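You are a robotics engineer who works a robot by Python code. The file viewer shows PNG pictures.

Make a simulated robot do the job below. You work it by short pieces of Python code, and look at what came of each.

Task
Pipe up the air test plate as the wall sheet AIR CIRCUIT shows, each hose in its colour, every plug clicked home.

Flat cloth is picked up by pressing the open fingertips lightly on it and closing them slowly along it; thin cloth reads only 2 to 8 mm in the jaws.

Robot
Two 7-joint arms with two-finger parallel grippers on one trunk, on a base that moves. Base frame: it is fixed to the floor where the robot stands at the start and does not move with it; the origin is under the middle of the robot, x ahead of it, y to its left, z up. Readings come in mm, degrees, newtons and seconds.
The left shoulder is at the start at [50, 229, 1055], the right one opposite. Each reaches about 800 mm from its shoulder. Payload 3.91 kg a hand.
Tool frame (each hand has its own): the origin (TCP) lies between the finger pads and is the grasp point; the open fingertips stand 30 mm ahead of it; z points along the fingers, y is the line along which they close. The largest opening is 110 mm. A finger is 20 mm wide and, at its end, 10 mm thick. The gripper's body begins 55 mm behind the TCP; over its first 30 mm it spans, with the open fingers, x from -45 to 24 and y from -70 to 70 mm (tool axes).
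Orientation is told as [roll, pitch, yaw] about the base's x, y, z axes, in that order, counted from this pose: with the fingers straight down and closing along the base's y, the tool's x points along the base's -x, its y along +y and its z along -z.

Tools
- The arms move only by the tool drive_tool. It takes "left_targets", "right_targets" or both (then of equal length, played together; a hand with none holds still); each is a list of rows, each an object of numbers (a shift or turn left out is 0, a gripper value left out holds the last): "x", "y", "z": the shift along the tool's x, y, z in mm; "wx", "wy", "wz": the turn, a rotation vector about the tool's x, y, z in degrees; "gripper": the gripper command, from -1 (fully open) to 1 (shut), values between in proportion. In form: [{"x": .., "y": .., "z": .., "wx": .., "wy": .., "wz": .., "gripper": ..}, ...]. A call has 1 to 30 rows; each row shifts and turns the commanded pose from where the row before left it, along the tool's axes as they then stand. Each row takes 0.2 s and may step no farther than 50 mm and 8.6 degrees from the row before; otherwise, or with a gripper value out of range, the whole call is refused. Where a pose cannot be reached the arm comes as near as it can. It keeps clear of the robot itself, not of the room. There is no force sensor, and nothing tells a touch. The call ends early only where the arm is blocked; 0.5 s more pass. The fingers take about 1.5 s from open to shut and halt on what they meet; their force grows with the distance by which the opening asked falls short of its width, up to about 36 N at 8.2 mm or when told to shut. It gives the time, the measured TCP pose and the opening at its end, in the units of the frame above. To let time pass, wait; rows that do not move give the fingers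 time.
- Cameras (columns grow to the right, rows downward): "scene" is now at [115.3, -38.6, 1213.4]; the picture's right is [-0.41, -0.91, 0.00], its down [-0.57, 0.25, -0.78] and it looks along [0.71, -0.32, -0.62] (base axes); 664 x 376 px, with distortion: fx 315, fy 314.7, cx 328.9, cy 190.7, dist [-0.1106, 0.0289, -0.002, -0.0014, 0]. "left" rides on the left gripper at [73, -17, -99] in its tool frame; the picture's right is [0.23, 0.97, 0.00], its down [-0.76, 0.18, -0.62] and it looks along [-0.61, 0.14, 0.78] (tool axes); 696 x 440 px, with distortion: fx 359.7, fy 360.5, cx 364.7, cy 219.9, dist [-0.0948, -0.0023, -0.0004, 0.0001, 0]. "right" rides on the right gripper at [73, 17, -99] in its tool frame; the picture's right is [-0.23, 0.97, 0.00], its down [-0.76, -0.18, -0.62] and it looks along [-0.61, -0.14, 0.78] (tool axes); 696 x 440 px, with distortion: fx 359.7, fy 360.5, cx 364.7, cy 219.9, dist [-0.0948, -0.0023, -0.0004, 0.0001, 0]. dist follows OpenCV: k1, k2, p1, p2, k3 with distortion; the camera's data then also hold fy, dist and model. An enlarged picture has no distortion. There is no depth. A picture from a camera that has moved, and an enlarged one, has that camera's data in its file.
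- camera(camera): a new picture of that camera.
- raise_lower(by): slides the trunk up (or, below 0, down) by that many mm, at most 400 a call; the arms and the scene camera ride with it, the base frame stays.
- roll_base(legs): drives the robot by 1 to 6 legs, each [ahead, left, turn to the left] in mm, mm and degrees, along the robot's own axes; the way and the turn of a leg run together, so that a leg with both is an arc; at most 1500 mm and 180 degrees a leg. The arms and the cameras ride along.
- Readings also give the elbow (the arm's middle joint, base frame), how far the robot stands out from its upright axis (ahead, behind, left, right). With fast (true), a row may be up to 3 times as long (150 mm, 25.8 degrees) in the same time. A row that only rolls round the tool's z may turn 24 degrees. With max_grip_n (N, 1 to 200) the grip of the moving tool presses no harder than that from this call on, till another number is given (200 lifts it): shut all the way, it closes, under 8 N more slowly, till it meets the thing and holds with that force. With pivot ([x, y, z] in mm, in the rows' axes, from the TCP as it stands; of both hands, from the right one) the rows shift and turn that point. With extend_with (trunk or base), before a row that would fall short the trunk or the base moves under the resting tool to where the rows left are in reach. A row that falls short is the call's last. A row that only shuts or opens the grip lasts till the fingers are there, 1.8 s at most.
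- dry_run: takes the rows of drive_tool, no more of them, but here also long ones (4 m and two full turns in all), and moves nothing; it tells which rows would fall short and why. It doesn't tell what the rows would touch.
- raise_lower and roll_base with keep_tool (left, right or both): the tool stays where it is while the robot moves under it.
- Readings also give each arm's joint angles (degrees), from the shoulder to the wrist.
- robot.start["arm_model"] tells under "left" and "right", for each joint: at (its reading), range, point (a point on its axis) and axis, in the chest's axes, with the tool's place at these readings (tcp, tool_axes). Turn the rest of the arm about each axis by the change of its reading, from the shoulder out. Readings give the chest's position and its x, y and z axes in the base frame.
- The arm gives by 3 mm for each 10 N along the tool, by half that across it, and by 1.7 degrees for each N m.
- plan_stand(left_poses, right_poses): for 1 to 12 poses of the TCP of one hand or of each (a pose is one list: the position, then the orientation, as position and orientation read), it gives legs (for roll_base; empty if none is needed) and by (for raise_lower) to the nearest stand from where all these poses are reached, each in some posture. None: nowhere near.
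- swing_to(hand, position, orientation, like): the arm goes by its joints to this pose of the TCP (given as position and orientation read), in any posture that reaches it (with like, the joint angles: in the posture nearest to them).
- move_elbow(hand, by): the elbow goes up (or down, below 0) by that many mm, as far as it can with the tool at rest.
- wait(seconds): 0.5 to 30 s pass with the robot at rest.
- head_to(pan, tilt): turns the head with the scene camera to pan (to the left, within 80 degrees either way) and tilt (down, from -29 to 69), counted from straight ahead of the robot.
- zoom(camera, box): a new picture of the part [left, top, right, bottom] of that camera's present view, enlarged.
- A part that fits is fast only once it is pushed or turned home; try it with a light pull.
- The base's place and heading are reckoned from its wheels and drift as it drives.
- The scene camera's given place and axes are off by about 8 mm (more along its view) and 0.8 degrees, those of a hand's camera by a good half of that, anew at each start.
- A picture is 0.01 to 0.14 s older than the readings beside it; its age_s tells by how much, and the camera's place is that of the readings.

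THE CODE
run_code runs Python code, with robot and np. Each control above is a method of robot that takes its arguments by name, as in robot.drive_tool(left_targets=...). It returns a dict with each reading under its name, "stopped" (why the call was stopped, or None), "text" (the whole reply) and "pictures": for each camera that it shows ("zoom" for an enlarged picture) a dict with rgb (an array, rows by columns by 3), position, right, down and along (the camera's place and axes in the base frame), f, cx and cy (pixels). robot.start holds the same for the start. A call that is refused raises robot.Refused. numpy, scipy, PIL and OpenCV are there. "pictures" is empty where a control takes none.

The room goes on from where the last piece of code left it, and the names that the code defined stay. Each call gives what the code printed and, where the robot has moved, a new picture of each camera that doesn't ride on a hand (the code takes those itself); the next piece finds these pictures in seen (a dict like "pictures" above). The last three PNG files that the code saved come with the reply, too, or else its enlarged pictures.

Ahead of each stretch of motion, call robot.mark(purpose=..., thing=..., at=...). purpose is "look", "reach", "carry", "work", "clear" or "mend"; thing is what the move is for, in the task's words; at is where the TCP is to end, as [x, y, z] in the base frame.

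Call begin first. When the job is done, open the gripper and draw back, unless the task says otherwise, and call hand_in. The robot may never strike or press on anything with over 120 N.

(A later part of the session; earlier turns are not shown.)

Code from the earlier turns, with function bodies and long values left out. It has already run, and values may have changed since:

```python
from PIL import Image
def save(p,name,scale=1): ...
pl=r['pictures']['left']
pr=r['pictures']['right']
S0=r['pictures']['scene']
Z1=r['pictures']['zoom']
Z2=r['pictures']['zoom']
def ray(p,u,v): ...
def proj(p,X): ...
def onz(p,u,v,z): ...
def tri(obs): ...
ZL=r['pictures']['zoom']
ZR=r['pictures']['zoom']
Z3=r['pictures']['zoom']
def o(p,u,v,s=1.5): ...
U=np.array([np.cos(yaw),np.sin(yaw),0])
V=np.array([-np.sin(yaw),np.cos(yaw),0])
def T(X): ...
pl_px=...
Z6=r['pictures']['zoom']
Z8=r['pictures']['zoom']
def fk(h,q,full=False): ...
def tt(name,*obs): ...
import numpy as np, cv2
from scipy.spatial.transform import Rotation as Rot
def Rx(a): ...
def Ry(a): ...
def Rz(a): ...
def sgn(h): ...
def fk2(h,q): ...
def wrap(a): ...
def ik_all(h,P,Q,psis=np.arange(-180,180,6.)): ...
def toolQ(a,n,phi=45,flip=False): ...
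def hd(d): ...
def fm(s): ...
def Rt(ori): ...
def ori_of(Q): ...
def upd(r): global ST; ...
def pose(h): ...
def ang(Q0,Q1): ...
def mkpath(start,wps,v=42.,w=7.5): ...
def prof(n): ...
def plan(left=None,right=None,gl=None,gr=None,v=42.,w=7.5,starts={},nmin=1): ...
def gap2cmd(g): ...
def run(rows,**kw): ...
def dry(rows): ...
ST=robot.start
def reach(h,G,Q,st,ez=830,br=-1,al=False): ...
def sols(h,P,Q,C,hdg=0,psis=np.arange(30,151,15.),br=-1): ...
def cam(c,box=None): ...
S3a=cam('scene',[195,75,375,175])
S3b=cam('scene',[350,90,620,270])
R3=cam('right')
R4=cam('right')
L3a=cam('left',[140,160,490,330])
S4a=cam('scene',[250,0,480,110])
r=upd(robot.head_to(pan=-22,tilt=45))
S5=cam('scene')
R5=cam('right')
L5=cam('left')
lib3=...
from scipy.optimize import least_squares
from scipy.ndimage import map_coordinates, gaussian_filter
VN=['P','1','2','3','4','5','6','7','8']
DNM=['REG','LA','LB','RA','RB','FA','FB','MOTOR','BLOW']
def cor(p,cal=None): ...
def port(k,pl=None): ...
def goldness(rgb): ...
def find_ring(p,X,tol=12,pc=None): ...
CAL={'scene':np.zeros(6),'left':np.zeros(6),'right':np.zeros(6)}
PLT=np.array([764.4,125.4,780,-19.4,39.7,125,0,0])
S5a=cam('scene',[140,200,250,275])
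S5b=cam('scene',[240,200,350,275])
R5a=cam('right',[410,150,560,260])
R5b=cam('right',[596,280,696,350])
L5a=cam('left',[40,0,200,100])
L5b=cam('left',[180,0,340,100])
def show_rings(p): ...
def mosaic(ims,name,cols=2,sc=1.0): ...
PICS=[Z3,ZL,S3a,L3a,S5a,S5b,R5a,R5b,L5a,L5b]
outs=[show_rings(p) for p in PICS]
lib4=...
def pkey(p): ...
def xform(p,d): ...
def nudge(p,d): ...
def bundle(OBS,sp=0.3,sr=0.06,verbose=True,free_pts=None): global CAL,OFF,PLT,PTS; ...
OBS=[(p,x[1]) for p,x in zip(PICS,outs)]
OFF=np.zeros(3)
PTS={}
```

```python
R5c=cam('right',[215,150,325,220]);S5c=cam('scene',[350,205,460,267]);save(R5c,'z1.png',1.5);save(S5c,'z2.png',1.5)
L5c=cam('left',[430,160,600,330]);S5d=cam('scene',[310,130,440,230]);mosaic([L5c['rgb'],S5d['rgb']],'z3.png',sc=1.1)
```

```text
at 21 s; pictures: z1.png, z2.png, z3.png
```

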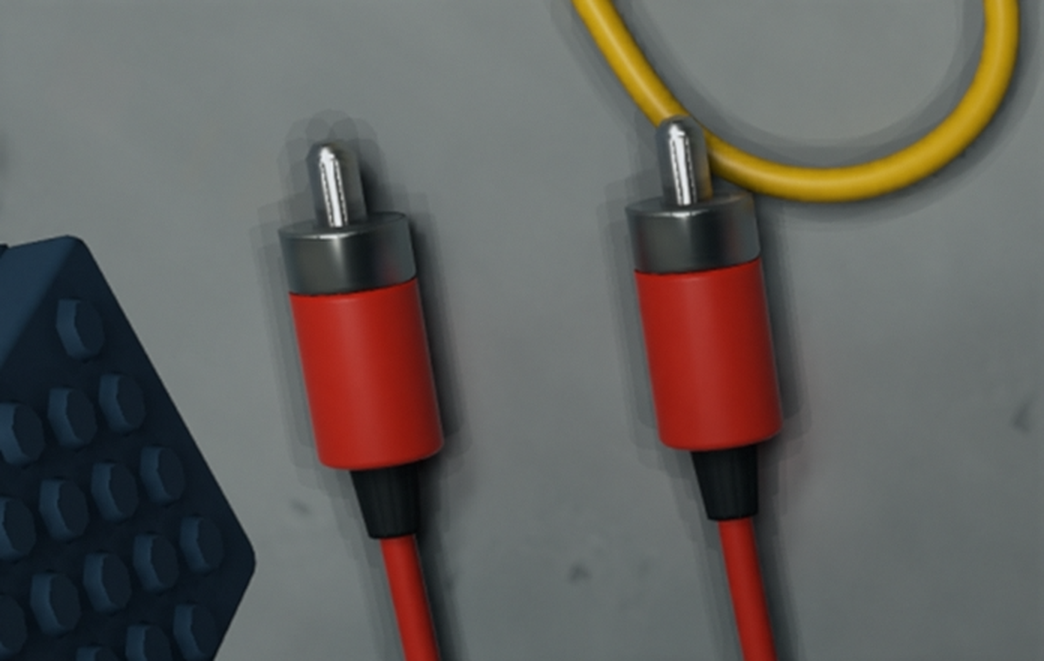

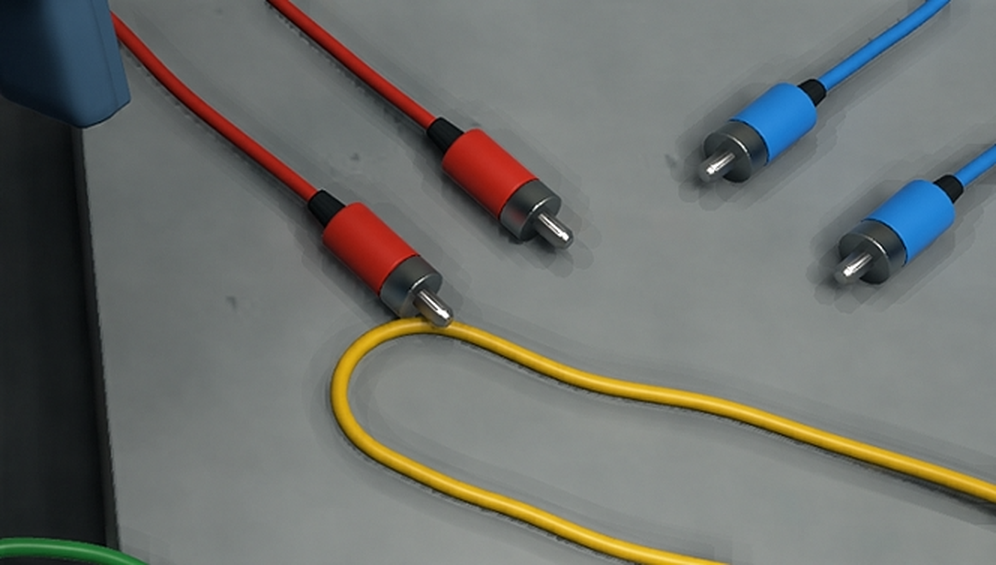

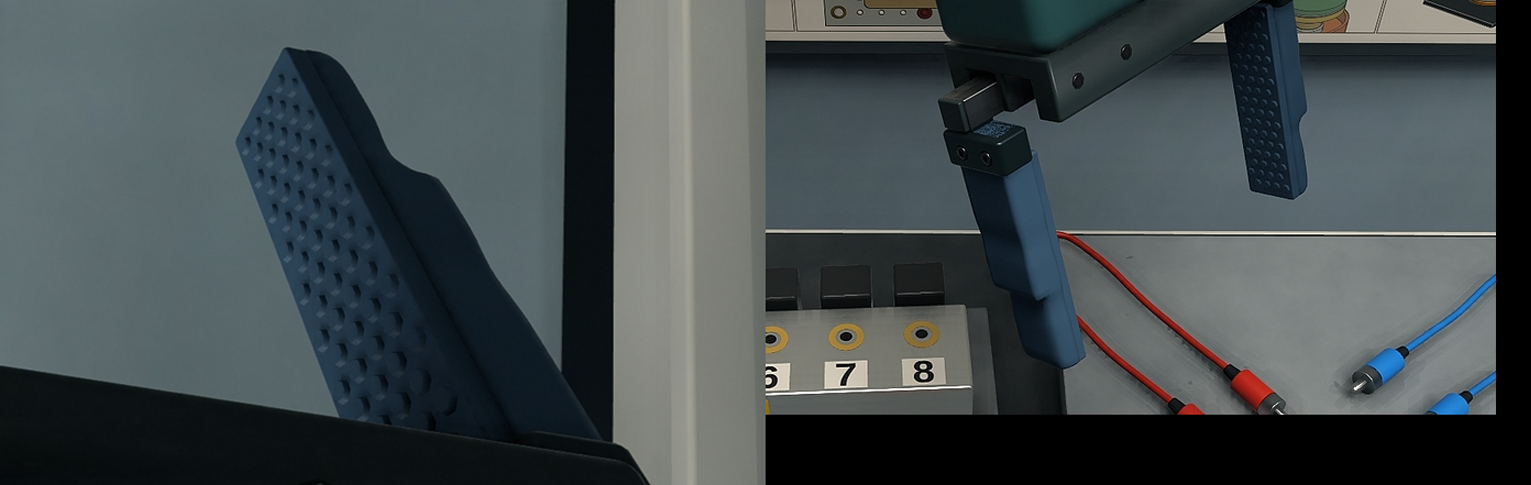

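```python
lib5 = r'''
DIM=dict(R=7.0,Lc=7.,Lb=27.,Lt=36.,Lp=10.,rp=2.6,r1=4.0,r2=2.8)
HUE={'red':2,'yellow':23,'green':68,'blue':104}
def colmap(p,col):
    k='cm_'+col
    if k not in p:
        rgb=p['rgb'].astype(np.uint8);hsv=cv2.cvtColor(rgb,cv2.COLOR_RGB2HSV).astype(np.float32)
        dh=np.abs((hsv[...,0]-HUE[col]+90)%180-90)
        ch=(rgb.max(2).astype(np.float32)-rgb.min(2))
        m=np.clip(1.6-dh/12,0,1)*np.clip((ch/(hsv[...,2]+25)-0.12)/0.45,0,1)*np.clip(ch/45,0,1)
        p[k]=gaussian_filter(m,0.8)
    return p[k]
def lum(p):
    if 'lum' not in p: p['lum']=gaussian_filter(np.log(p['rgb'].astype(np.float32).mean(2)+15),0.9)
    return p['lum']
def rad_at(s,D):
    r=np.zeros_like(s)
    r=np.where((s>0)&(s<D['Lp']),np.minimum(D['rp'],1.4+(D['Lp']-s)*0.8),r);r=np.where((s<=0)&(s>-D['Lb']),D['R'],r)
    return np.where((s<=-D['Lb'])&(s>-D['Lt']),D['r1']+(D['r2']-D['r1'])*(-s-D['Lb'])/(D['Lt']-D['Lb']),r)
def plug_pts(C,a,camp,D):
    # C: centre of the seating face, a: axis toward the tip
    w=camp-C;sc=w@a;wp=w-sc*a;dp=np.linalg.norm(wp);e1=wp/dp;e2=np.cross(a,e1);P=[];Tn=[];N=[];K=[]
    def line(s0,s1,r0,r1,n,kind):
        for sg in(1,-1):
            for t in np.linspace(0,1,n):
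                r=r0+(r1-r0)*t;c=min(r/dp,0.99);nn=e1*c+e2*sg*np.sqrt(1-c*c)
                P.append(C+a*(s0+(s1-s0)*t)+nn*r);Tn.append(a*(s1-s0)+nn*(r1-r0));N.append(nn);K.append(kind)
    def arc(s,r,t0,t1,n,kind,out):
        for t in np.radians(np.linspace(t0,t1,n)):
            nn=e1*np.cos(t)+e2*np.sin(t);P.append(C+a*s+nn*r);Tn.append(np.cross(a,nn));N.append(a*out);K.append(kind)
    line(-D['Lb']+2,-D['Lc']-1,D['R'],D['R'],12,'c');line(-D['Lc']+1,-1,D['R'],D['R'],4,'m');line(1,D['Lp']-2.2,D['rp'],D['rp'],6,'m')
    line(-D['Lb']-1,-D['Lt']+1,D['r1']-0.13,D['r2']+0.13,5,'k')
    arc(-D['Lc'],D['R'],-65,65,12,'c',1)
    if sc>-D['Lb']: arc(-D['Lb']+0.25,D['R']-0.25,-65,65,10,'c',-1)
    else: arc(-D['Lb']+0.25,D['R']-0.25,115,245,10,'c',-1)
    if sc>0: arc(-0.15,D['R']-0.15,115,245,8,'m',1);arc(D['Lp'],1.4,150,210,3,'m',1)
    else: arc(-0.15,D['R']-0.15,-65,65,8,'m',1);arc(D['Lp'],1.4,-30,30,3,'m',1)
    if sc>-D['Lt']: arc(-D['Lt'],D['r2'],-30,30,3,'c',1)
    return np.array(P),np.array(Tn),np.array(N),np.array(K)
def finger_hit(X,st,mg=1.0):
    hit=np.zeros(X.shape[:-1],bool)
    for h in('left','right'):
        P=np.array(st[h+'_position']);Q=Rt(st[h+'_orientation']);g=st[h+'_finger_gap']/2;Y=(X-P)@Q;ay=np.abs(Y[...,1])
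        hit|=(np.abs(Y[...,0])<10+mg)&(Y[...,2]<30+mg)&(Y[...,2]>-60)&(ay>g-0.2)&(ay<g+np.where(Y[...,2]>8,10,17)+mg)
        hit|=(Y[...,0]<24+mg)&(Y[...,0]>-45)&(Y[...,2]<-55+mg)&(Y[...,2]>-140)&(ay<72)
    return hit
def visible(P,C,a,pc,D,mg=1.0):
    d=pc['position']-P;L=np.linalg.norm(d,axis=1,keepdims=True);d/=L
    ts=np.r_[np.arange(0.6,45,0.6),np.arange(45,400,2.5)];X=P[:,None]+d[:,None]*np.minimum(ts[None,:,None],L[:,None]-30)
    s=(X-C)@a;r=np.linalg.norm(X-C-s[...,None]*a,axis=2);occ=(r<rad_at(s,D)-0.3).any(1)
    if 'st' in pc: occ|=finger_hit(X,pc['st'],mg).any(1)
    return ~occ
def edges(p,pc,C,a,col,D,rng,wm=0.4):
    P,Tn,N,K=plug_pts(C,a,pc['position'],D);vis=visible(P,C,a,pc,D)
    uv=proj(pc,P);t=proj(pc,P+Tn*0.01)-uv;t/=np.linalg.norm(t,axis=1,keepdims=True)+1e-12;n=np.stack([t[:,1],-t[:,0]],1)
    n*=np.sign(((proj(pc,P+N*0.01)-uv)*n).sum(1))[:,None]
    ppm=pc['f']/((C-pc['position'])@pc['along']);Rp=max(2.5,rng*ppm);ss=np.arange(-Rp-1,Rp+1.01,0.5);H,W=p['rgb'].shape[:2]
    vis&=(uv[:,0]>3)&(uv[:,0]<W-4)&(uv[:,1]>3)&(uv[:,1]<H-4)
    def smp(im):
        return sum(map_coordinates(im,[uv[:,1,None]+n[:,1,None]*ss+t[:,1,None]*k,uv[:,0,None]+n[:,0,None]*ss+t[:,0,None]*k],order=1,mode='nearest') for k in(-1.5,0,1.5))/3
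    gc=-np.gradient(smp(colmap(p,col)),0.5,axis=1);gl=np.gradient(smp(lum(p)),0.5,axis=1)
    sgc=np.where(np.abs((P-C)@a+D['Lt'])<0.01,1,1)
    G=np.where((K=='c')[:,None],gc,np.where((K=='k')[:,None],gl,np.abs(gl)));thr=np.where(K=='c',0.03,0.025)
    Wt=G*np.exp(-0.5*(ss/(0.7*Rp))**2);j=Wt[:,1:-1].argmax(1)+1;i=np.arange(len(j));g0,g1,g2=G[i,j-1],G[i,j],G[i,j+1]
    den=g0-2*g1+g2;off=np.clip(np.where(den<-1e-9,0.5*(g0-g2)/np.where(den<-1e-9,den,-1),0),-1,1)
    ok=vis&(g1>thr)&(j>1)&(j<len(ss)-2);tgt=uv+n*(ss[j]+0.5*off)[:,None]
    w=np.where(K=='c',1.0,wm)*np.clip(g1/(3*thr),0.3,1)
    return dict(ok=ok,tgt=tgt,n=n,w=w,ppm=ppm,uv=uv,vis=vis,K=K,front=((pc['position']-C)@a))
def fit_plug(pics,C,a,col,D=None,rngs=(4,3,2,1.2,0.8,0.6),prior=None,dims=(),pcs=None,wm=0.4):
    D=dict(D or DIM);C=np.array(C,float);a=np.array(a,float)/np.linalg.norm(a);pcs=pcs or [cor(p) for p in pics]
    for rng in rngs:
        E=[edges(p,pc,C,a,col,D,rng,wm) for p,pc in zip(pics,pcs)]
        b1=np.cross(a,[0.3,0.5,0.81]);b1/=np.linalg.norm(b1);b2=np.cross(a,b1)
        def un(x):
            aa=a+(b1*x[3]+b2*x[4])*np.pi/180;aa/=np.linalg.norm(aa);DD=dict(D)
            for i,k in enumerate(dims):DD[k]=D[k]+x[5+i]
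            return C+x[:3]+(aa-a)*14,aa,DD
        base=[plug_pts(C,a,pc['position'],D)[0] for pc in pcs]
        def f(x):
            CC,aa,DD=un(x);res=[]
            for e,pc,b in zip(E,pcs,base):
                P=plug_pts(CC,aa,pc['position'],DD)[0]
                if len(P)!=len(b) or np.abs(P-b).max()>6+np.abs(x[:3]).max(): P=b+(CC-C)+np.outer((b-C)@a,aa-a)
                r=((proj(pc,P)-e['tgt'])*e['n']).sum(1)/e['ppm']/max(0.12,0.6/e['ppm'])*e['w'];res.append(r[e['ok']])
            res.append(x[:3]/10);res.append(x[3:5]/15);res.append(x[5:]/2)
            if prior: res.append(np.atleast_1d(prior(CC,aa)))
            return np.concatenate(res)
        s=least_squares(f,np.zeros(5+len(dims)),loss='soft_l1' if rng>1.5 else 'cauchy',f_scale=max(1.0,rng),max_nfev=12,diff_step=None)
        C,a,D=un(s.x)
    sd=np.sqrt(np.diag(np.linalg.pinv(s.jac.T@s.jac)))
    E=[edges(p,pc,C,a,col,D,0.7,wm) for p,pc in zip(pics,pcs)]
    q=[(int((e['ok']&(e['K']=='c')).sum()),int((e['vis']&(e['K']=='c')).sum()),round(float(np.median(np.linalg.norm(e['tgt']-e['uv'],axis=1)[e['ok']])/e['ppm']),2) if e['ok'].any() else None) for e in E]
    return dict(C=C,a=a,D=D,sd=sd,q=q,E=E,pics=pics,pcs=pcs,col=col)
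def overlay(F,size=420,extra=None,half=36):
    ims=[]
    for p,pc,e in zip(F['pics'],F['pcs'],F['E']):
        c=proj(pc,F['C']-F['a']*12)[0];k=size/(2*half*e['ppm']);M=np.array([[k,0,size/2-k*c[0]],[0,k,size/2-k*c[1]]])
        im=cv2.warpAffine(p['rgb'].astype(np.uint8),M,(size,size),flags=cv2.INTER_CUBIC)
        im=(255*(im/255.)**0.75).astype(np.uint8)
        for u,v,ok in zip(e['uv'],e['vis'],e['ok']):
            if v: cv2.circle(im,tuple(np.round((M[:,:2]@u+M[:,2])*8).astype(int).tolist()),9,(255,255,255) if ok else (255,0,255),-1,cv2.LINE_AA,3)
        if extra is not None:
            for u in proj(pc,extra): cv2.drawMarker(im,tuple(np.round(M[:,:2]@u+M[:,2]).astype(int).tolist()),(0,255,255),cv2.MARKER_CROSS,9)
        ims.append(im)
    return ims
def zoom_at(c,X,half=40,minw=None):
    full=cam(c);pc=cor(full);uv=proj(pc,X)[0];dist=(np.array(X)-pc['position'])@pc['along'];H,W=full['rgb'].shape[:2]
    hh=max(half*full['f']/dist,H/12);hh=min(hh,H/2);hw=hh*W/H
    cx=np.clip(uv[0],hw,W-hw);cy=np.clip(uv[1],hh,H-hh)
    return cam(c,[cx-hw,cy-hh,cx+hw,cy+hh])
def adeg(a): return np.round([np.degrees(np.arctan2(a@V,a@U)),np.degrees(np.arcsin(a[2]))],1)
'''
open('lib5.py','w').write(lib5); exec(lib5)
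U=hd(PLT[3]);V=hd(PLT[3]+90)
def init2(obs_tip,obs_end):
    A,e1=tri([(cor(p),u,v) for p,u,v in obs_tip]);B,e2=tri([(cor(p),u,v) for p,u,v in obs_end]);a=(A-B)/np.linalg.norm(A-B);print('init',T(A),T(B),e1,e2,np.linalg.norm(A-B))
    return (A+B)/2+a*13,a
C,a=init2([o(R5c,680,122),o(S5c,446,320)],[o(R5c,733,517),o(S5c,315,197)])
F1=fit_plug([R5c,S5c],C,a,'red',dims=('R','Lc','Lb','Lt','Lp','rp'));print(T(F1['C']),adeg(F1['a']),F1['q'],{k:round(v,2) for k,v in F1['D'].items()},F1['sd'].round(2).tolist())
C,a=init2([o(R5c,331,147),o(S5c,567,241)],[o(R5c,393,535),o(S5c,435,124)])
F2=fit_plug([R5c,S5c],C,a,'red',dims=('R','Lc','Lb','Lt','Lp','rp'));print(T(F2['C']),adeg(F2['a']),F2['q'],{k:round(v,2) for k,v in F2['D'].items()})
mosaic(overlay(F1)+overlay(F2),'m.png',cols=4)
```

```text
init [730.6  64.  765.7] [767.9  87.7 765.6] [0.0, 0.0] [0.1, 0.1] 44.16499317914554
[737.8  68.  764.7] [-147.5   -0.7] [(49, 49, 0.05), (49, 49, 0.15)] {'R': np.float64(6.68), 'Lc': np.float64(7.11), 'Lb': np.float64(27.14), 'Lt': np.float64(35.59), 'Lp': np.float64(7.73), 'rp': np.float64(-0.0), 'r1': 4.0, 'r2': 2.8} [0.28, 0.08, 0.18, 0.2, 0.84, 0.03, 0.29, 0.28, 0.28, 0.34, 0.11]
init [751.7  30.8 765.8] [788.8  54.4 766.1] [0.2, 0.2] [0.0, 0.0] 43.87752857722727
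[758.8  34.9 765.6] [-147.2    0.4] [(49, 49, 0.05), (49, 49, 0.11)] {'R': np.float64(6.65), 'Lc': np.float64(7.0), 'Lb': np.float64(27.06), 'Lt': np.float64(35.58), 'Lp': np.float64(7.39), 'rp': np.float64(0.98), 'r1': 4.0, 'r2': 2.8}
at 21 s; pictures: m.png
```

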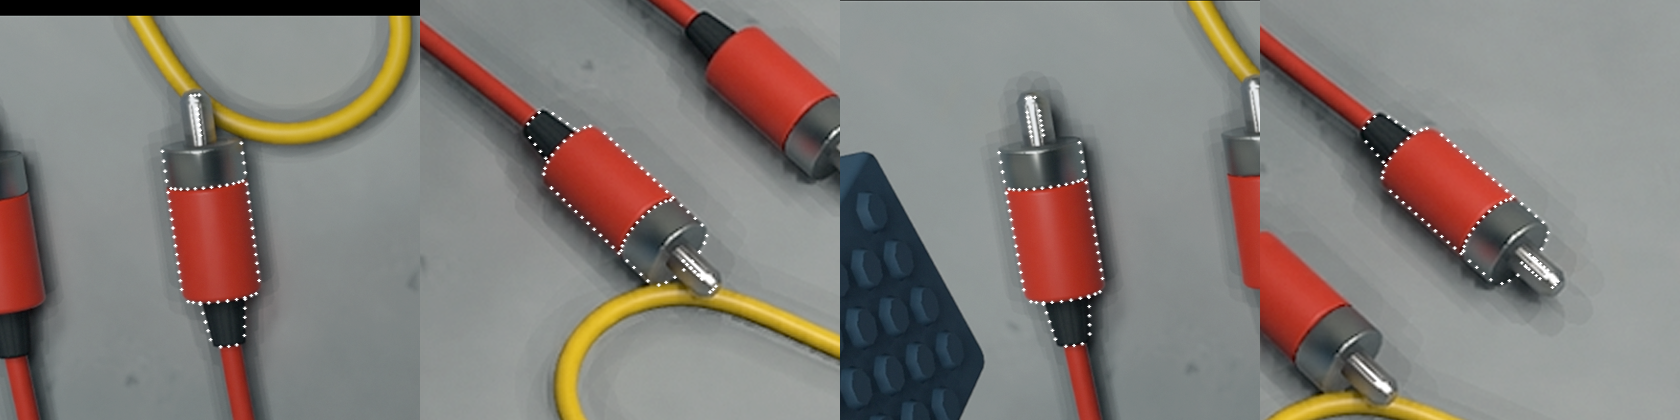

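```python
DIM.update(R=6.7,Lc=7.,Lb=27.,Lt=35.6,Lp=9.,rp=2.5,r1=3.7,r2=2.7)
_cor0=cor
def cor(p,cal=None):
    q=_cor0(p,cal)
    if cal is None and p.get('pre'): q=xform(q,OFF)
    return q
COL={'r':'red','y':'yellow','g':'green','b':'blue'}
PLUG={}
pl_px['y2a']=(Z2,(415,117),(383,117))
for k,(p,a_,b_) in pl_px.items():
    A=onz(cor(p),*o(p,*a_)[1:],765);B=onz(cor(p),*o(p,*b_)[1:],765);a=(A-B)/np.linalg.norm(A-B)
    PLUG[k]=dict(C=(B+a*35.6) if k[:2]=='y3' else A-a*8,a=a,col=COL[k[0]])
S5e=cam('scene',[400,270,510,332]);S5f=cam('scene',[410,205,560,290]);S5g=cam('scene',[480,230,600,330])
R5d=cam('right',[150,0,390,150]);R5e=cam('right',[140,100,310,210]);R5f=cam('right',[0,0,160,100])
CAND=[Z1,Z2,ZR,S3b,R4,R3,L3a,L5a,S5c,R5c,S5e,S5f,S5g,R5d,R5e,R5f]
for p in (Z1,Z2,ZR): p['st']={k:v for k,v in robot.start.items() if k not in('pictures','text','arm_model')}
def inview(p,C,a,need=0.7):
    pc=cor(p)
    if (C-pc['position'])@pc['along']<30: return False
    P,_,_,K=plug_pts(C,a,pc['position'],DIM);P=P[K=='c'];uv=proj(pc,P);H,W=p['rgb'].shape[:2]
    ok=(uv[:,0]>4)&(uv[:,0]<W-4)&(uv[:,1]>4)&(uv[:,1]<H-4)
    return ok.mean()>need and (ok&visible(P,C,a,pc,DIM,3.0)).mean()>need
ims=[]
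for k,d in PLUG.items():
    ps=[p for p in CAND if inview(p,d['C'],d['a']) and p['f']>600]
    F=fit_plug(ps,d['C'],d['a'],d['col'],rngs=(6,4,3,2,1.2,0.8),wm=0.15);d.update(C=F['C'],a=F['a'],F=F)
    print(k,T(F['C']),adeg(F['a']),[p['cam'][0] for p in ps],F['q'])
```

```text
red1 [738.7  67.7 762.6] [-147.1   -0.9] ['s', 'r', 'l', 's', 'r', 'r'] [(42, 49, 1.79), (0, 49, None), (29, 36, 0.34), (49, 49, 0.53), (49, 49, 0.06), (49, 49, 0.08)]
red2 [760.1  34.2 762.1] [-147.1   -0.9] ['s', 'r', 'l', 's', 'r', 'r'] [(45, 49, 1.82), (0, 49, 1.17), (28, 36, 0.25), (49, 49, 0.63), (49, 49, 0.05), (49, 49, 0.05)]
b1a [773.  -16.8 763.8] [ 91.5 -21.4] ['s', 'r', 's', 's', 'r'] [(36, 36, 0.74), (0, 36, None), (7, 49, 0.37), (7, 49, 0.43), (6, 49, 0.27)]
b1b [743.7 -37.8 764.5] [125.7  -1.8] ['s', 'r', 's', 's', 'r', 'r'] [(15, 49, 0.69), (0, 49, None), (49, 49, 0.25), (49, 49, 0.21), (49, 49, 0.26), (47, 49, 0.18)]
y1a [658.4 -81.1 759.8] [-119.2  -13.2] ['s', 's', 'r', 's', 's', 'r'] [(34, 49, 0.61), (36, 46, 1.11), (16, 49, 0.52), (36, 36, 0.58), (36, 36, 0.6), (42, 42, 0.21)]
y1b [625.4 -58.5 763.6] [-120.4   -6.4] ['s', 'r', 's', 's', 's', 'r'] [(16, 49, 0.94), (12, 49, 0.93), (36, 36, 0.14), (36, 36, 0.17), (36, 36, 0.24), (42, 42, 0.34)]
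g1a [596.9  29.2 760.3] [-121.1  -12.6] ['s', 'r', 's', 'r'] [(33, 49, 0.71), (15, 49, 0.66), (32, 36, 0.35), (39, 42, 0.17)]
g1b [564.9  48.1 760.9] [-119.5   -4.5] ['s', 's'] [(30, 49, 1.11), (36, 36, 0.11)]
b2a [ 707.9 -159.1  761.4] [94.2 -3.5] ['s', 's', 'r', 's', 's', 'r'] [(35, 47, 0.38), (37, 49, 0.5), (41, 49, 1.14), (28, 49, 0.66), (30, 49, 0.75), (26, 49, 0.55)]
b2b [ 669.5 -167.1  764.5] [103.8  -1.3] ['s', 'r', 's', 's', 'r'] [(20, 49, 0.8), (13, 49, 0.69), (49, 49, 0.24), (49, 49, 0.26), (49, 49, 0.24)]
b3a [ 546.6 -139.9  765.4] [172.   -2.9] ['s', 's', 'r', 's'] [(48, 49, 0.28), (49, 49, 0.28), (49, 49, 0.45), (23, 49, 0.27)]
b3b [ 538.5 -177.7  769.6] [171.2   1.7] ['s', 'r', 's'] [(49, 49, 0.21), (49, 49, 0.23), (0, 49, 0.97)]
g2a [ 602.6 -236.   769.3] [74.2  2. ] ['s', 'r', 's'] [(49, 49, 0.44), (49, 49, 0.43), (0, 49, None)]
g2b [ 568.1 -222.5  768.8] [75.4  5.6] ['s', 'r', 's'] [(48, 49, 0.51), (49, 49, 0.4), (0, 49, 0.51)]
y2b [ 742.5 -285.6  760.5] [-89.2   3.9] ['s', 'r', 's', 'r'] [(36, 36, 1.08), (22, 36, 1.07), (14, 42, 0.87), (41, 42, 0.33)]
y3a [ 677.7 -233.4  768.3] [ 0.1 -2.1] ['s', 'r', 's', 's'] [(27, 42, 0.47), (26, 42, 0.26), (36, 36, 0.1), (36, 36, 0.14)]
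y3b [ 678.3 -273.1  767.2] [-4.2 -6.9] ['s', 'r', 's'] [(28, 42, 0.5), (26, 42, 0.48), (41, 42, 0.21)]
y2a [ 780.3 -280.   763.8] [-88.7  -4. ] ['s', 'r', 's', 'r'] [(9, 36, 1.24), (9, 36, 1.06), (41, 42, 0.55), (42, 42, 0.15)]
at 21 s; pictures: 062_zoom.png, 063_zoom.png, 064_zoom.png
```

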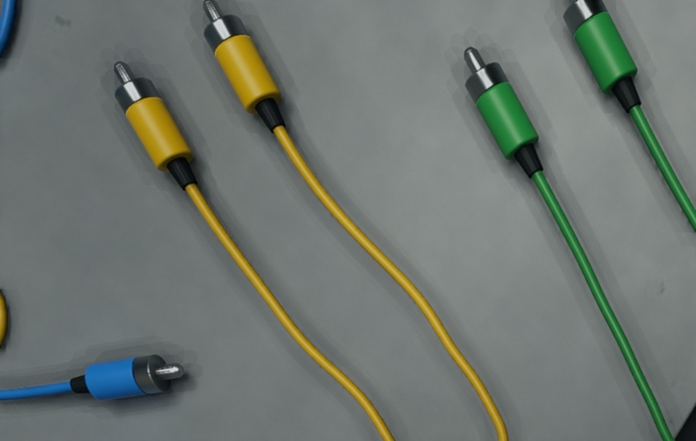

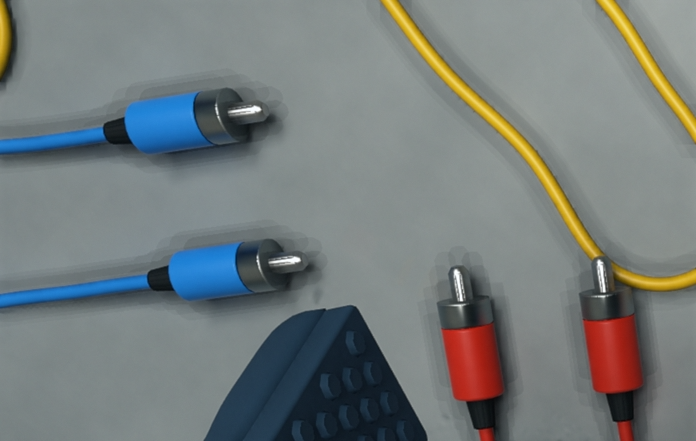

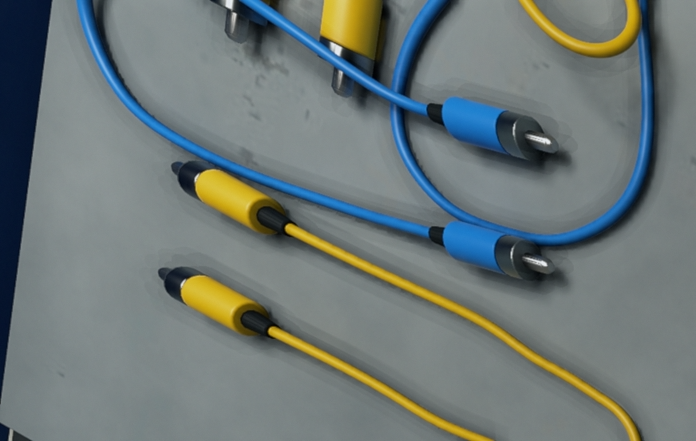

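```python
lib6 = r'''
def body_mask(pc,C,a,shape,D=None,sc=1.0):
    D=D or DIM;b1=np.cross(a,[0.3,0.5,0.81]);b1/=np.linalg.norm(b1);b2=np.cross(a,b1);th=np.linspace(0,2*np.pi,24,endpoint=False);ring=np.outer(np.cos(th),b1)+np.outer(np.sin(th),b2)
    def hull(s0,s1,r0,r1): return cv2.convexHull((proj(pc,np.r_[C+a*s0+ring*r0,C+a*s1+ring*r1])*sc*8).astype(np.int32))
    m=np.zeros(shape,np.uint8);cv2.fillConvexPoly(m,hull(-D['Lb'],-D['Lc'],D['R'],D['R']),1,cv2.LINE_8,3);s=(pc['position']-C)@a
    if s>-D['Lc']: cv2.fillConvexPoly(m,hull(-D['Lc'],0,D['R'],D['R']),0,cv2.LINE_8,3)
    if s<-D['Lb']: cv2.fillConvexPoly(m,hull(-D['Lt'],-D['Lb'],D['r2'],D['r1']),0,cv2.LINE_8,3)
    return m
def locate2d(p,C,a,col,rng=10):
    pc=cor(p);dist=(C-a*17-pc['position'])@pc['along'];ppm=pc['f']/dist;H,W=p['rgb'].shape[:2];pad=int((rng+30)*ppm)
    pp=dict(pc);pp['cx']=pc['cx']+pad;pp['cy']=pc['cy']+pad
    m=body_mask(pp,C,a,(H+2*pad,W+2*pad));k=max(1,int(2*ppm));dl=cv2.dilate(m,cv2.getStructuringElement(cv2.MORPH_ELLIPSE,(2*k+1,2*k+1)))
    tp=m.astype(np.float32)-(dl-m).astype(np.float32);ys,xs=np.nonzero(dl);y0,y1,x0,x1=ys.min(),ys.max()+1,xs.min(),xs.max()+1;R=int(rng*ppm)
    cm=np.pad(colmap(p,col),pad).astype(np.float32);ya,xa=max(0,y0-R),max(0,x0-R)
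    sc=cv2.matchTemplate(cm[ya:y1+R,xa:x1+R],tp[y0:y1,x0:x1],cv2.TM_CCORR)/m.sum();j=np.unravel_index(sc.argmax(),sc.shape)
    return C+(pc['right']*(j[1]+xa-x0)+pc['down']*(j[0]+ya-y0))/ppm,float(sc.max())
def fit1(p,C,a,col,rng=10,el=None):
    C1,s=locate2d(p,C,a,col,rng);pc=cor(p);d=C1-pc['position'];d/=np.linalg.norm(d);el=a[2] if el is None else el
    F=fit_plug([p],C1,a,col,rngs=(2,1.2,0.8),wm=0.15,prior=lambda CC,aa:np.array([((CC-17*aa)-(C1-17*a))@d/0.5,(aa[2]-el)*57/1.0]));F['score']=s
    return F
'''
open('lib6.py','w').write(lib6); exec(lib6)
POBS={}
for k,(p,a_,b_) in pl_px.items():
    d=PLUG[k];A=onz(cor(p),*o(p,*a_)[1:],765);B=onz(cor(p),*o(p,*b_)[1:],765);a=(A-B)/np.linalg.norm(A-B);C=(B+a*35.6) if k[:2]=='y3' else A-a*8
    if k in('b2b','g2a','b2a','y3a','y3b'): continue
    line=[];obs=[]
    for i,p in enumerate(CAND):
        if p['f']>300 and inview(p,C,a,0.85):
            F=fit1(p,C,a,d['col'],12);q=F['q'][0]
            good=F['score']>0.55 and q[0]>0.85*q[1] and q[2] is not None and q[2]<0.3
            line.append((i,round(F['score'],2),q[2],adeg(F['a'])[0],'ok' if good else 'BAD'))
            if good:
                uv=proj(cor(p),F['C']-17*F['a'])[0];obs.append((i,uv))
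    if len({pkey(CAND[i]) for i,_ in obs})>1:
        PTS[k]=C-17*a
        for i,uv in obs: POBS.setdefault(i,{})[k]=uv
    print(k,[tuple(map(lambda x: float(x) if not isinstance(x,(str,int,type(None))) else x,l)) for l in line])
OBS2=OBS+[(CAND[i],d) for i,d in POBS.items()]
cor_new=cor; cor=_cor0
bundle(OBS2); cor=cor_new
for k in PTS: print(k,T(PTS[k]))
```

```text
red1 [(0, 0.81, 0.21, -148.0, 'ok'), (2, 0.0, None, -147.4, 'BAD'), (3, 0.75, 0.4, -145.1, 'BAD'), (5, 0.62, 0.39, -146.4, 'BAD'), (8, 0.92, 0.15, -147.6, 'ok'), (9, 0.94, 0.06, -147.6, 'ok'), (14, 0.93, 0.07, -147.8, 'ok')]
red2 [(0, 0.8, 0.23, -147.7, 'ok'), (2, 0.0, 0.01, -151.4, 'BAD'), (3, 0.74, 0.38, -145.5, 'BAD'), (5, 0.62, 0.69, -147.9, 'BAD'), (8, 0.9, 0.13, -148.0, 'ok'), (9, 0.92, 0.04, -147.3, 'ok'), (14, 0.91, 0.05, -147.3, 'ok')]
b1a [(0, 0.84, 0.24, 123.4, 'ok'), (2, 0.02, None, 125.9, 'BAD'), (3, 0.77, 0.55, 124.0, 'BAD'), (4, 0.14, None, 125.9, 'BAD'), (5, 0.68, 0.53, 120.0, 'BAD'), (8, 0.91, 0.14, 125.6, 'ok'), (11, 0.88, 0.19, 125.1, 'ok'), (14, 0.91, 0.08, 125.7, 'ok')]
b1b [(0, 0.84, 0.17, 123.9, 'ok'), (2, 0.02, None, 126.2, 'BAD'), (3, 0.78, 0.47, 124.5, 'BAD'), (5, 0.69, 0.45, 117.0, 'BAD'), (8, 0.91, 0.13, 125.6, 'ok'), (11, 0.88, 0.17, 125.5, 'ok'), (13, 0.9, 0.15, 125.6, 'ok'), (14, 0.91, 0.07, 125.8, 'ok')]
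y1a [(0, 0.86, 0.19, -122.8, 'ok'), (1, 0.85, 0.2, -120.2, 'ok'), (2, 0.85, 0.22, -123.1, 'ok'), (3, 0.81, 0.39, -121.1, 'BAD'), (5, 0.65, 0.46, -117.7, 'BAD')]
y1b [(0, 0.86, 0.2, -123.4, 'ok'), (2, 0.86, 0.21, -123.6, 'ok'), (3, 0.81, 0.44, -122.1, 'BAD'), (5, 0.67, 0.33, -121.5, 'BAD')]
g1a [(0, 0.82, 0.21, -121.8, 'ok'), (2, 0.82, 0.25, -121.9, 'ok'), (3, 0.75, 0.29, -121.4, 'ok'), (5, 0.64, 0.49, -120.3, 'BAD')]
g1b [(0, 0.83, 0.27, -122.0, 'ok'), (3, 0.74, 0.37, -121.6, 'BAD'), (5, 0.63, 0.59, -119.5, 'BAD')]
b3a [(0, 0.85, 0.15, 171.9, 'ok'), (1, 0.83, 0.18, 171.9, 'ok'), (2, 0.86, 0.21, 171.4, 'ok'), (3, 0.79, 0.3, 172.7, 'BAD'), (4, 0.81, 0.43, 170.9, 'BAD'), (5, 0.74, 0.35, 170.4, 'BAD'), (12, 0.9, 0.16, 172.0, 'ok')]
b3b [(1, 0.83, 0.22, 171.9, 'ok'), (2, 0.86, 0.21, 171.5, 'ok'), (3, 0.81, 0.34, 172.6, 'BAD'), (5, 0.74, 0.44, 171.4, 'BAD'), (12, 0.01, 0.27, 170.3, 'BAD')]
g2b [(1, 0.73, 0.32, 70.9, 'BAD'), (2, 0.77, 0.33, 70.6, 'BAD'), (3, 0.7, 0.33, 69.7, 'BAD'), (5, 0.58, 0.4, 69.0, 'BAD'), (12, 0.0, 0.77, 70.1, 'BAD')]
y2b [(11, 0.85, 0.18, -88.8, 'ok'), (15, 0.86, 0.1, -89.8, 'ok')]
y2a [(11, 0.85, 0.19, -89.2, 'ok'), (15, 0.83, 0.09, -89.5, 'ok')]
cost 13.0 PLT [769.68 119.97 779.33 -19.97  39.86 128.71   0.06   0.02] sd [0.94 1.57 1.72 0.12 0.11 0.38 0.11 0.24]
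OFF [-2.67  0.2  -0.14]
scene [-5.56  5.39 -1.27  0.71  0.67  0.32] sd [1.53 1.66 1.91 0.1  0.1  0.09]
left [ 1.74 -2.33 -1.18 -0.01  0.53 -0.03] sd [1.66 1.83 1.59 0.1  0.12 0.06]
right [ 4.88 -1.86 -0.52 -0.09  0.08 -0.6 ] sd [1.47 1.99 1.69 0.22 0.12 0.13]
scene 18 0.07 [ 0.1   0.01  0.03 -0.   -0.03 -0.01]
left 6 0.07 [ 0.03  0.02  0.13  0.01 -0.05  0.01]
scene 18 0.06 [-0.03 -0.01 -0.03 -0.    0.02 -0.  ]
left 9 0.1 [-0.12  0.02 -0.08  0.01  0.06 -0.02]
scene 10 0.04 [-0.09  0.   -0.   -0.01  0.01  0.01]
scene 10 0.05 [-0.09  0.   -0.   -0.01  0.01  0.01]
right 2 0.04 [-0.06  0.06 -0.05  0.    0.02  0.02]
right 2 0.09 [-0.06  0.06 -0.05  0.    0.02  0.02]
left 10 0.08 [ 0.15 -0.06 -0.06  0.02 -0.02  0.02]
left 9 0.06 [ 0.15 -0.06 -0.06  0.02 -0.02  0.02]
scene 8 0.17 [ 0.1   0.01  0.03 -0.   -0.03 -0.01]
scene 4 0.2 [-0.09  0.   -0.   -0.01  0.01  0.01]
right 2 0.23 [-0.06  0.06 -0.05  0.    0.02  0.02]
right 4 0.17 [-0.06  0.06 -0.05  0.    0.02  0.02]
scene 4 0.13 [-0.09  0.   -0.   -0.01  0.01  0.01]
right 1 0.38 [-0.06  0.06 -0.05  0.    0.02  0.02]
scene 3 0.31 [ 0.1   0.01  0.03 -0.   -0.03 -0.01]
right 5 0.25 [ 0.01 -0.04  0.05 -0.01 -0.02 -0.01]
scene 1 0.14 [-0.03 -0.01 -0.03 -0.    0.02 -0.  ]
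scene 1 0.27 [-0.09  0.   -0.   -0.01  0.01  0.01]
right 2 0.07 [-0.06  0.06 -0.05  0.    0.02  0.02]
red1 [757.3  74.6 761.9]
red2 [778.8  40.8 761.8]
b1a [790.5 -31.9 762.3]
b1b [758.2 -55.4 762.3]
y1a [669.5 -69.3 762.5]
y1b [636.7 -47.  762.6]
g1a [608.5  41.  761.9]
b3a [ 572.2 -146.1  762.4]
b3b [ 566.  -185.4  762.5]
y2b [ 744.5 -269.3  763. ]
y2a [ 784.3 -269.8  762.9]
at 21 s; pictures: none, as the robot has not moved
```

```python
def tip_views(c,h,half=16,size=400):
    P,Q=pose(h);g=ST[h+'_finger_gap']/2;ims=[];info=[]
    for sy in(1,-1):
        p=zoom_at(c,P+Q@np.array([0,sy*g,26]),half=half);pc=cor(p);cs=np.array([P+Q@np.array(x) for x in [(10,sy*g,30),(-10,sy*g,30),(10,sy*g,10),(-10,sy*g,10),(10,sy*(g+10),30),(-10,sy*(g+10),30)]])
        im=(255*(p['rgb']/255.)**0.55).astype(np.uint8);uv=proj(pc,cs)
        for u in uv: cv2.drawMarker(im,(int(round(u[0])),int(round(u[1]))),(255,255,0),cv2.MARKER_CROSS,7)
        ims.append(im);info.append(p);print(c,h,sy,uv[:2].round(1).tolist())
    return ims,info
i1,TL=tip_views('left','left');i2,TR=tip_views('right','right');i3,TSR=tip_views('scene','right')
mosaic(i1+i2,'m.png');mosaic(i3,'m2.png')
```

```text
left left 1 [[385.1, 83.7], [273.1, 289.9]]
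left left -1 [[374.3, 86.5], [374.9, 308.7]]
right right 1 [[322.6, 84.0], [324.9, 311.3]]
right right -1 [[312.2, 85.3], [426.8, 292.1]]
scene right 1 [[364.7, 213.6], [301.6, 190.0]]
scene right -1 [[360.7, 210.4], [296.5, 196.8]]
at 21 s; pictures: m.png, m2.png
```

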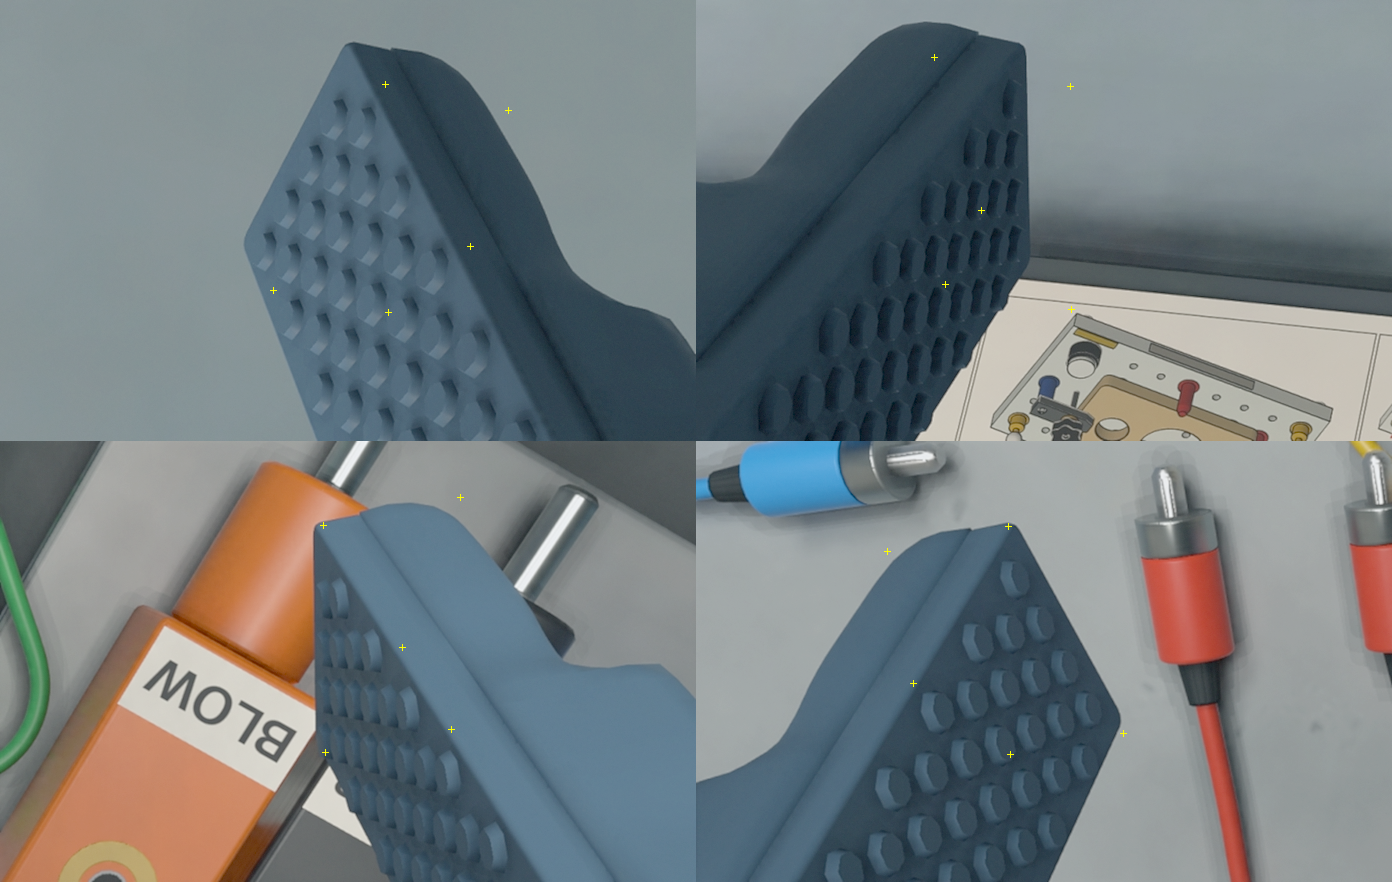

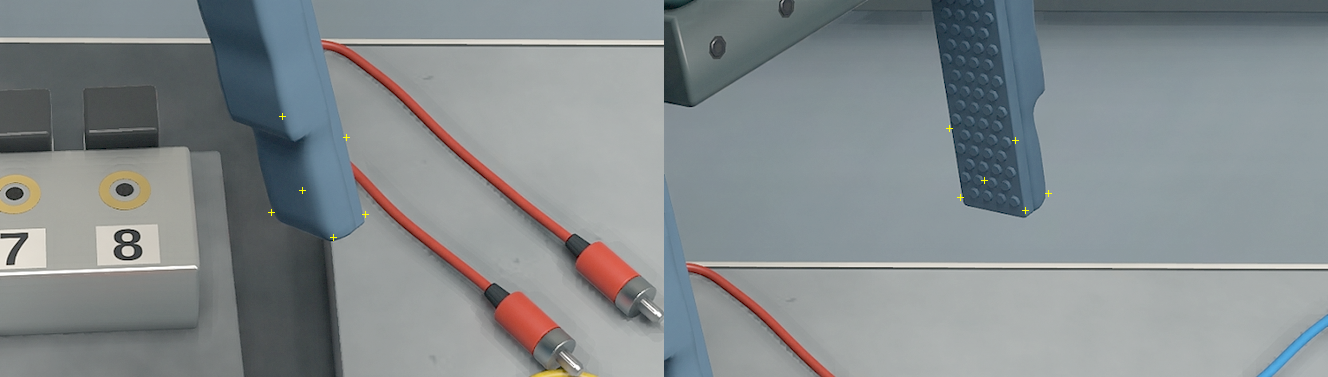

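```python
lib4b = r'''
def strip(p): return {k:v for k,v in p.items() if k in('position','right','down','along','f','fy','cx','cy','dist','cam','pre','st')}
def bundle(OBS,sp=0.2,sr=0.04,verbose=False):
    global CAL,PLT,OFF,PTS,PAD
    keys=sorted({pkey(p) for p,_ in OBS},key=str);names=sorted({k for _,d in OBS for k in d if isinstance(k,str) and k not in VN+DNM})
    cams=['scene','left','right'];sig={'scene':[6,6,8,.6,.6,.6],'left':[3.5]*3+[.35]*3,'right':[3.5]*3+[.35]*3}
    x0=np.r_[PLT,np.concatenate([CAL[c] for c in cams]),OFF,PAD,np.zeros(6*len(keys)),np.array([PTS[n] for n in names]).ravel()]
    base=[strip(p) for p,_ in OBS];ki=[keys.index(pkey(p)) for p,_ in OBS];nk=32+6*len(keys)
    def f(x,det=False):
        pl=x[:8];cal={c:x[8+6*i:14+6*i] for i,c in enumerate(cams)};res=[];dd=[]
        for (p0,d),p,j in zip(OBS,base,ki):
            pc=_cor0(p,cal);k0=next(iter(d))
            if isinstance(k0,tuple):
                h=k0[0];P=np.array(p['st'][h+'_position']);Q=Rt(p['st'][h+'_orientation']);g=p['st'][h+'_finger_gap']/2
                X=np.array([P+Q@np.array([k[1]*x[29],k[2]*(g+x[30]),x[31]]) for k in d]);s=np.full((len(d),1),(0.2 if h==p['cam'] else 0.35)*p['f']/np.linalg.norm(X[0]-pc['position']))
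            else:
                pc=nudge(pc,x[32+6*j:38+6*j])
                if p.get('pre'): pc=xform(pc,x[26:29])
                X=np.array([port(k,pl) if k in VN+DNM else x[nk+3*names.index(k):nk+3*names.index(k)+3] for k in d])
                s=np.array([0.2 if k in VN+DNM else 0.5 for k in d])[:,None]*max(1,p['f']/1200)
            e=proj(pc,X)-np.array(list(d.values()))
            res.append((e/s).ravel());dd.append((p['cam'],k0,len(d),round(float(np.sqrt((e**2).mean())),2),x[32+6*j:38+6*j]))
        if det: return dd
        for c in cams: res.append(cal[c]/sig[c])
        res.append(x[26:29]/[10,10,1.]);res.append((x[29:32]-[10,0.4,30])/[.5,.5,.25]);res.append((x[32:nk].reshape(-1,6)/([sp]*3+[sr]*3)).ravel())
        return np.concatenate(res)
    s=least_squares(f,x0,loss='soft_l1',f_scale=3,x_scale='jac',max_nfev=20);x=s.x
    PLT=x[:8];CAL={c:x[8+6*i:14+6*i] for i,c in enumerate(cams)};OFF=x[26:29];PAD=x[29:32]
    for i,n in enumerate(names): PTS[n]=x[nk+3*i:nk+3*i+3]
    sd=np.sqrt(np.diag(np.linalg.pinv(s.jac.T@s.jac)))
    with np.printoptions(precision=2):
        print('cost',round(s.cost,1),'PLT',PLT,'sd',sd[:8]);print('OFF',OFF,'PAD',PAD)
        for i,c in enumerate(cams): print(c,CAL[c],'sd',sd[8+6*i:14+6*i])
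        for d in f(x,True)[-verbose:] if verbose else []: print(*d)
'''
open('lib4b.py','w').write(lib4b); exec(lib4b)
PAD=np.array([10,0.4,30.])
TOBS=[(TL[0],{('left',1,1):(349,40),('left',-1,1):(243,243)}),(TL[1],{('left',1,-1):(330,43),('left',-1,-1):(335,262)}),
(TR[0],{('right',1,1):(314,81),('right',-1,1):(315,296)}),(TR[1],{('right',1,-1):(319,80),('right',-1,-1):(426,279)}),(TSR[1],{('right',1,-1):(362,217),('right',-1,-1):(299,204)})]
OBS3=OBS2+TOBS
bundle(OBS3,verbose=5)
U=hd(PLT[3]);V=hd(PLT[3]+90)
for k in PTS: print(k,T(PTS[k]))
print(T(port('P')),T(port('REG')),T(port('8')))
S5h=cam('scene',[180,80,330,165]);L5h=cam('left',[140,150,380,300]);mosaic([S5h['rgb'],L5h['rgb']],'m.png')
```

```text
cost 38.9 PLT [770.99 121.56 781.6  -20.05  40.06 129.39   0.05   0.05] sd [0.39 0.27 0.42 0.05 0.03 0.11 0.06 0.13]
OFF [-4.23 -0.17 -0.16] PAD [ 9.78  1.01 29.93]
scene [-7.34  3.19 -5.51  0.72  0.73  0.37] sd [0.41 0.54 0.7  0.06 0.04 0.04]
left [ 4.92  1.49 -3.1  -0.01  0.45 -0.  ] sd [0.18 0.23 0.6  0.05 0.05 0.03]
right [ 5.5  -0.9  -4.44 -0.23  0.   -0.54] sd [0.2  0.34 0.57 0.09 0.06 0.05]
left ('left', 1, 1) 2 0.51 [ 0.2  -0.08 -0.12  0.02 -0.02  0.04]
left ('left', 1, -1) 2 1.02 [ 0.2  -0.08 -0.12  0.02 -0.02  0.04]
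right ('right', 1, 1) 2 1.19 [-0.07  0.1  -0.16  0.    0.04  0.02]
right ('right', 1, -1) 2 1.36 [-0.07  0.1  -0.16  0.    0.04  0.02]
scene ('right', 1, -1) 2 0.65 [-0.12 -0.02  0.09 -0.01 -0.01  0.01]
red1 [757.8  78.2 764. ]
red2 [779.5  44.3 763.9]
b1a [791.5 -28.8 764.4]
b1b [759.1 -52.5 764.4]
y1a [670.8 -66.8 764. ]
y1b [637.5 -44.4 764.2]
g1a [608.6  44.  763.7]
b3a [ 572.4 -144.4  764.3]
b3b [ 566.5 -184.   764.3]
y2b [ 746.  -267.6  765.1]
y2a [ 786.  -268.   765.1]
[812.  538.8 781.7] [682.6 538.7 781.6] [812.  218.3 781.7]
at 21 s; pictures: m.png
```

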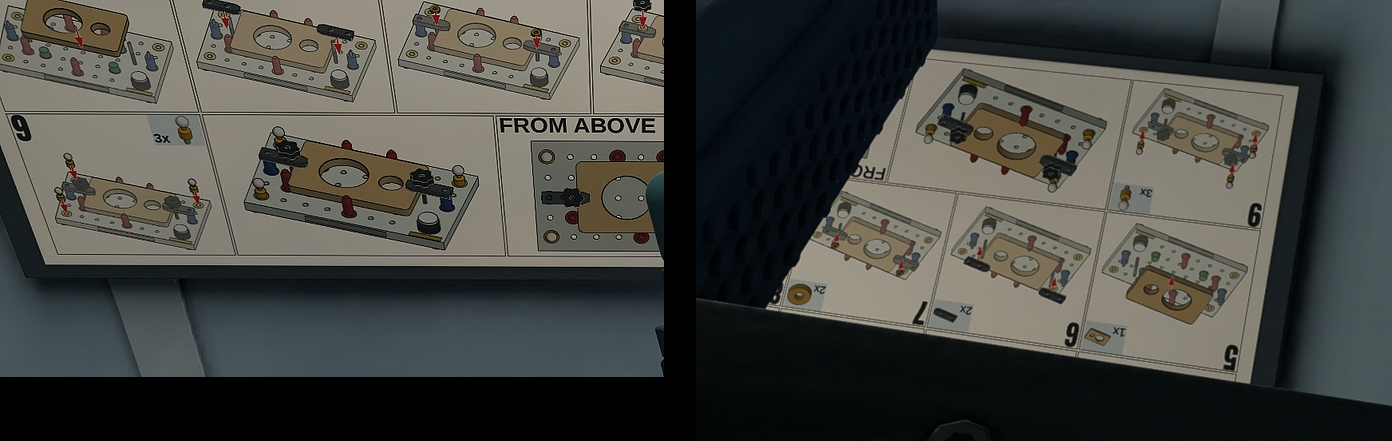

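```python
def oc(p,u,v,s=1.0): return o(cor(p),u,v,s)
tt('sheet L',oc(S5h,45,265),oc(L5h,1299-696,86))
L3a['pre']=True
tt('sheet mid',oc(S4a,598,309,1.4),oc(L3a,427,190,1.4))
tt('sheet L2',oc(S4a,96,214,1.4),oc(L3a,892,243,1.4))
for p,c in((Z6,'scene'),(Z8,'right')): p['cam']=c;p['pre']=True
tt('cab top corner',oc(Z6,819,178,1.5),oc(Z8,112,326,1.5))
tt('table FR',oc(Z6,710,343,1.5),oc(Z8,371,167,1.5),oc(R4,176,69,1.3))
tt('board FR',oc(Z6,680,308,1.5),oc(Z8,398,226,1.5),oc(R4,166,133,1.3))
tt('green loop',oc(Z6,713,295,1.5),oc(Z8,349,237,1.5))
tt('plate FR',oc(Z3,899,459,1.5),oc(ZL,190,39,1.5),oc(R5,464,72))
tt('cab bottom',oc(Z6,625,500,1.5),oc(Z8,479,90,1.5),oc(R4,350,110,1.3))
print('cab back top',[T(onz(cor(S5),607,102,z)) for z in(950,980,1000)],'cab edge',[T(onz(cor(S5),662,150,z)) for z in(950,980,1000)])
print('table back',T(onz(cor(S5),179,185,742)),T(onz(cor(S5),548,186,742)),'front L',T(onz(cor(S5),96,364,742)))
print('board',T(onz(cor(S5),368,340,757.5)),T(onz(cor(S5),360,186,757.5)))
# wrist size from scene picture
q=np.array(ST['right_joint angles']);PRr,QRr=pose('right');Wc=PRr-190*QRr[:,2];print(proj(cor(S5),Wc),(Wc-S5['position'])@S5['along'])
S5i=cam('scene',[290,0,470,180]);save(S5i,'m.png',1.3);print(S5i['f'],proj(cor(S5i),Wc)*1.3)
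```

```text
sheet L [998.9 544.8 849.8] [0.1, 0.1]
sheet mid [980.7 123.4 849.5] [0.9, 0.9]
sheet L2 [1002.5  545.5  849.2] [1.3, 1.3]
cab top corner [ 476.2 -395.6  980.4] [1.8, 1.8]
table FR [ 466.6 -372.   730.3] [0.2, 0.9, 0.8]
board FR [ 516.  -346.4  751.5] [1.2, 0.9, 1.3]
green loop [ 534.4 -401.1  754.2] [1.7, 1.7]
plate FR [574.9 179.8 742.1] [1.6, 1.6, 0.2]
cab bottom [ 491.3 -418.2  129. ] [0.7, 2.4, 2.3]
cab back top [array([ 980.5, -488.3,  950. ]), array([ 925.2, -424.3,  980. ]), array([ 888.4, -381.7, 1000. ])] cab edge [array([ 785. , -464.1,  950. ]), array([ 747. , -402.2,  980. ]), array([ 721.7, -361. , 1000. ])]
table back [953.4 589.  742. ] [ 903.3 -384.2  742. ] front L [517.5 613.  742. ]
board [541.2 157.9 757.5] [911.5 127.1 757.5]
[[352.8  30.3]] 340.75535784692283
619.9 [[354.1  95.5]]
at 21 s; pictures: m.png
```

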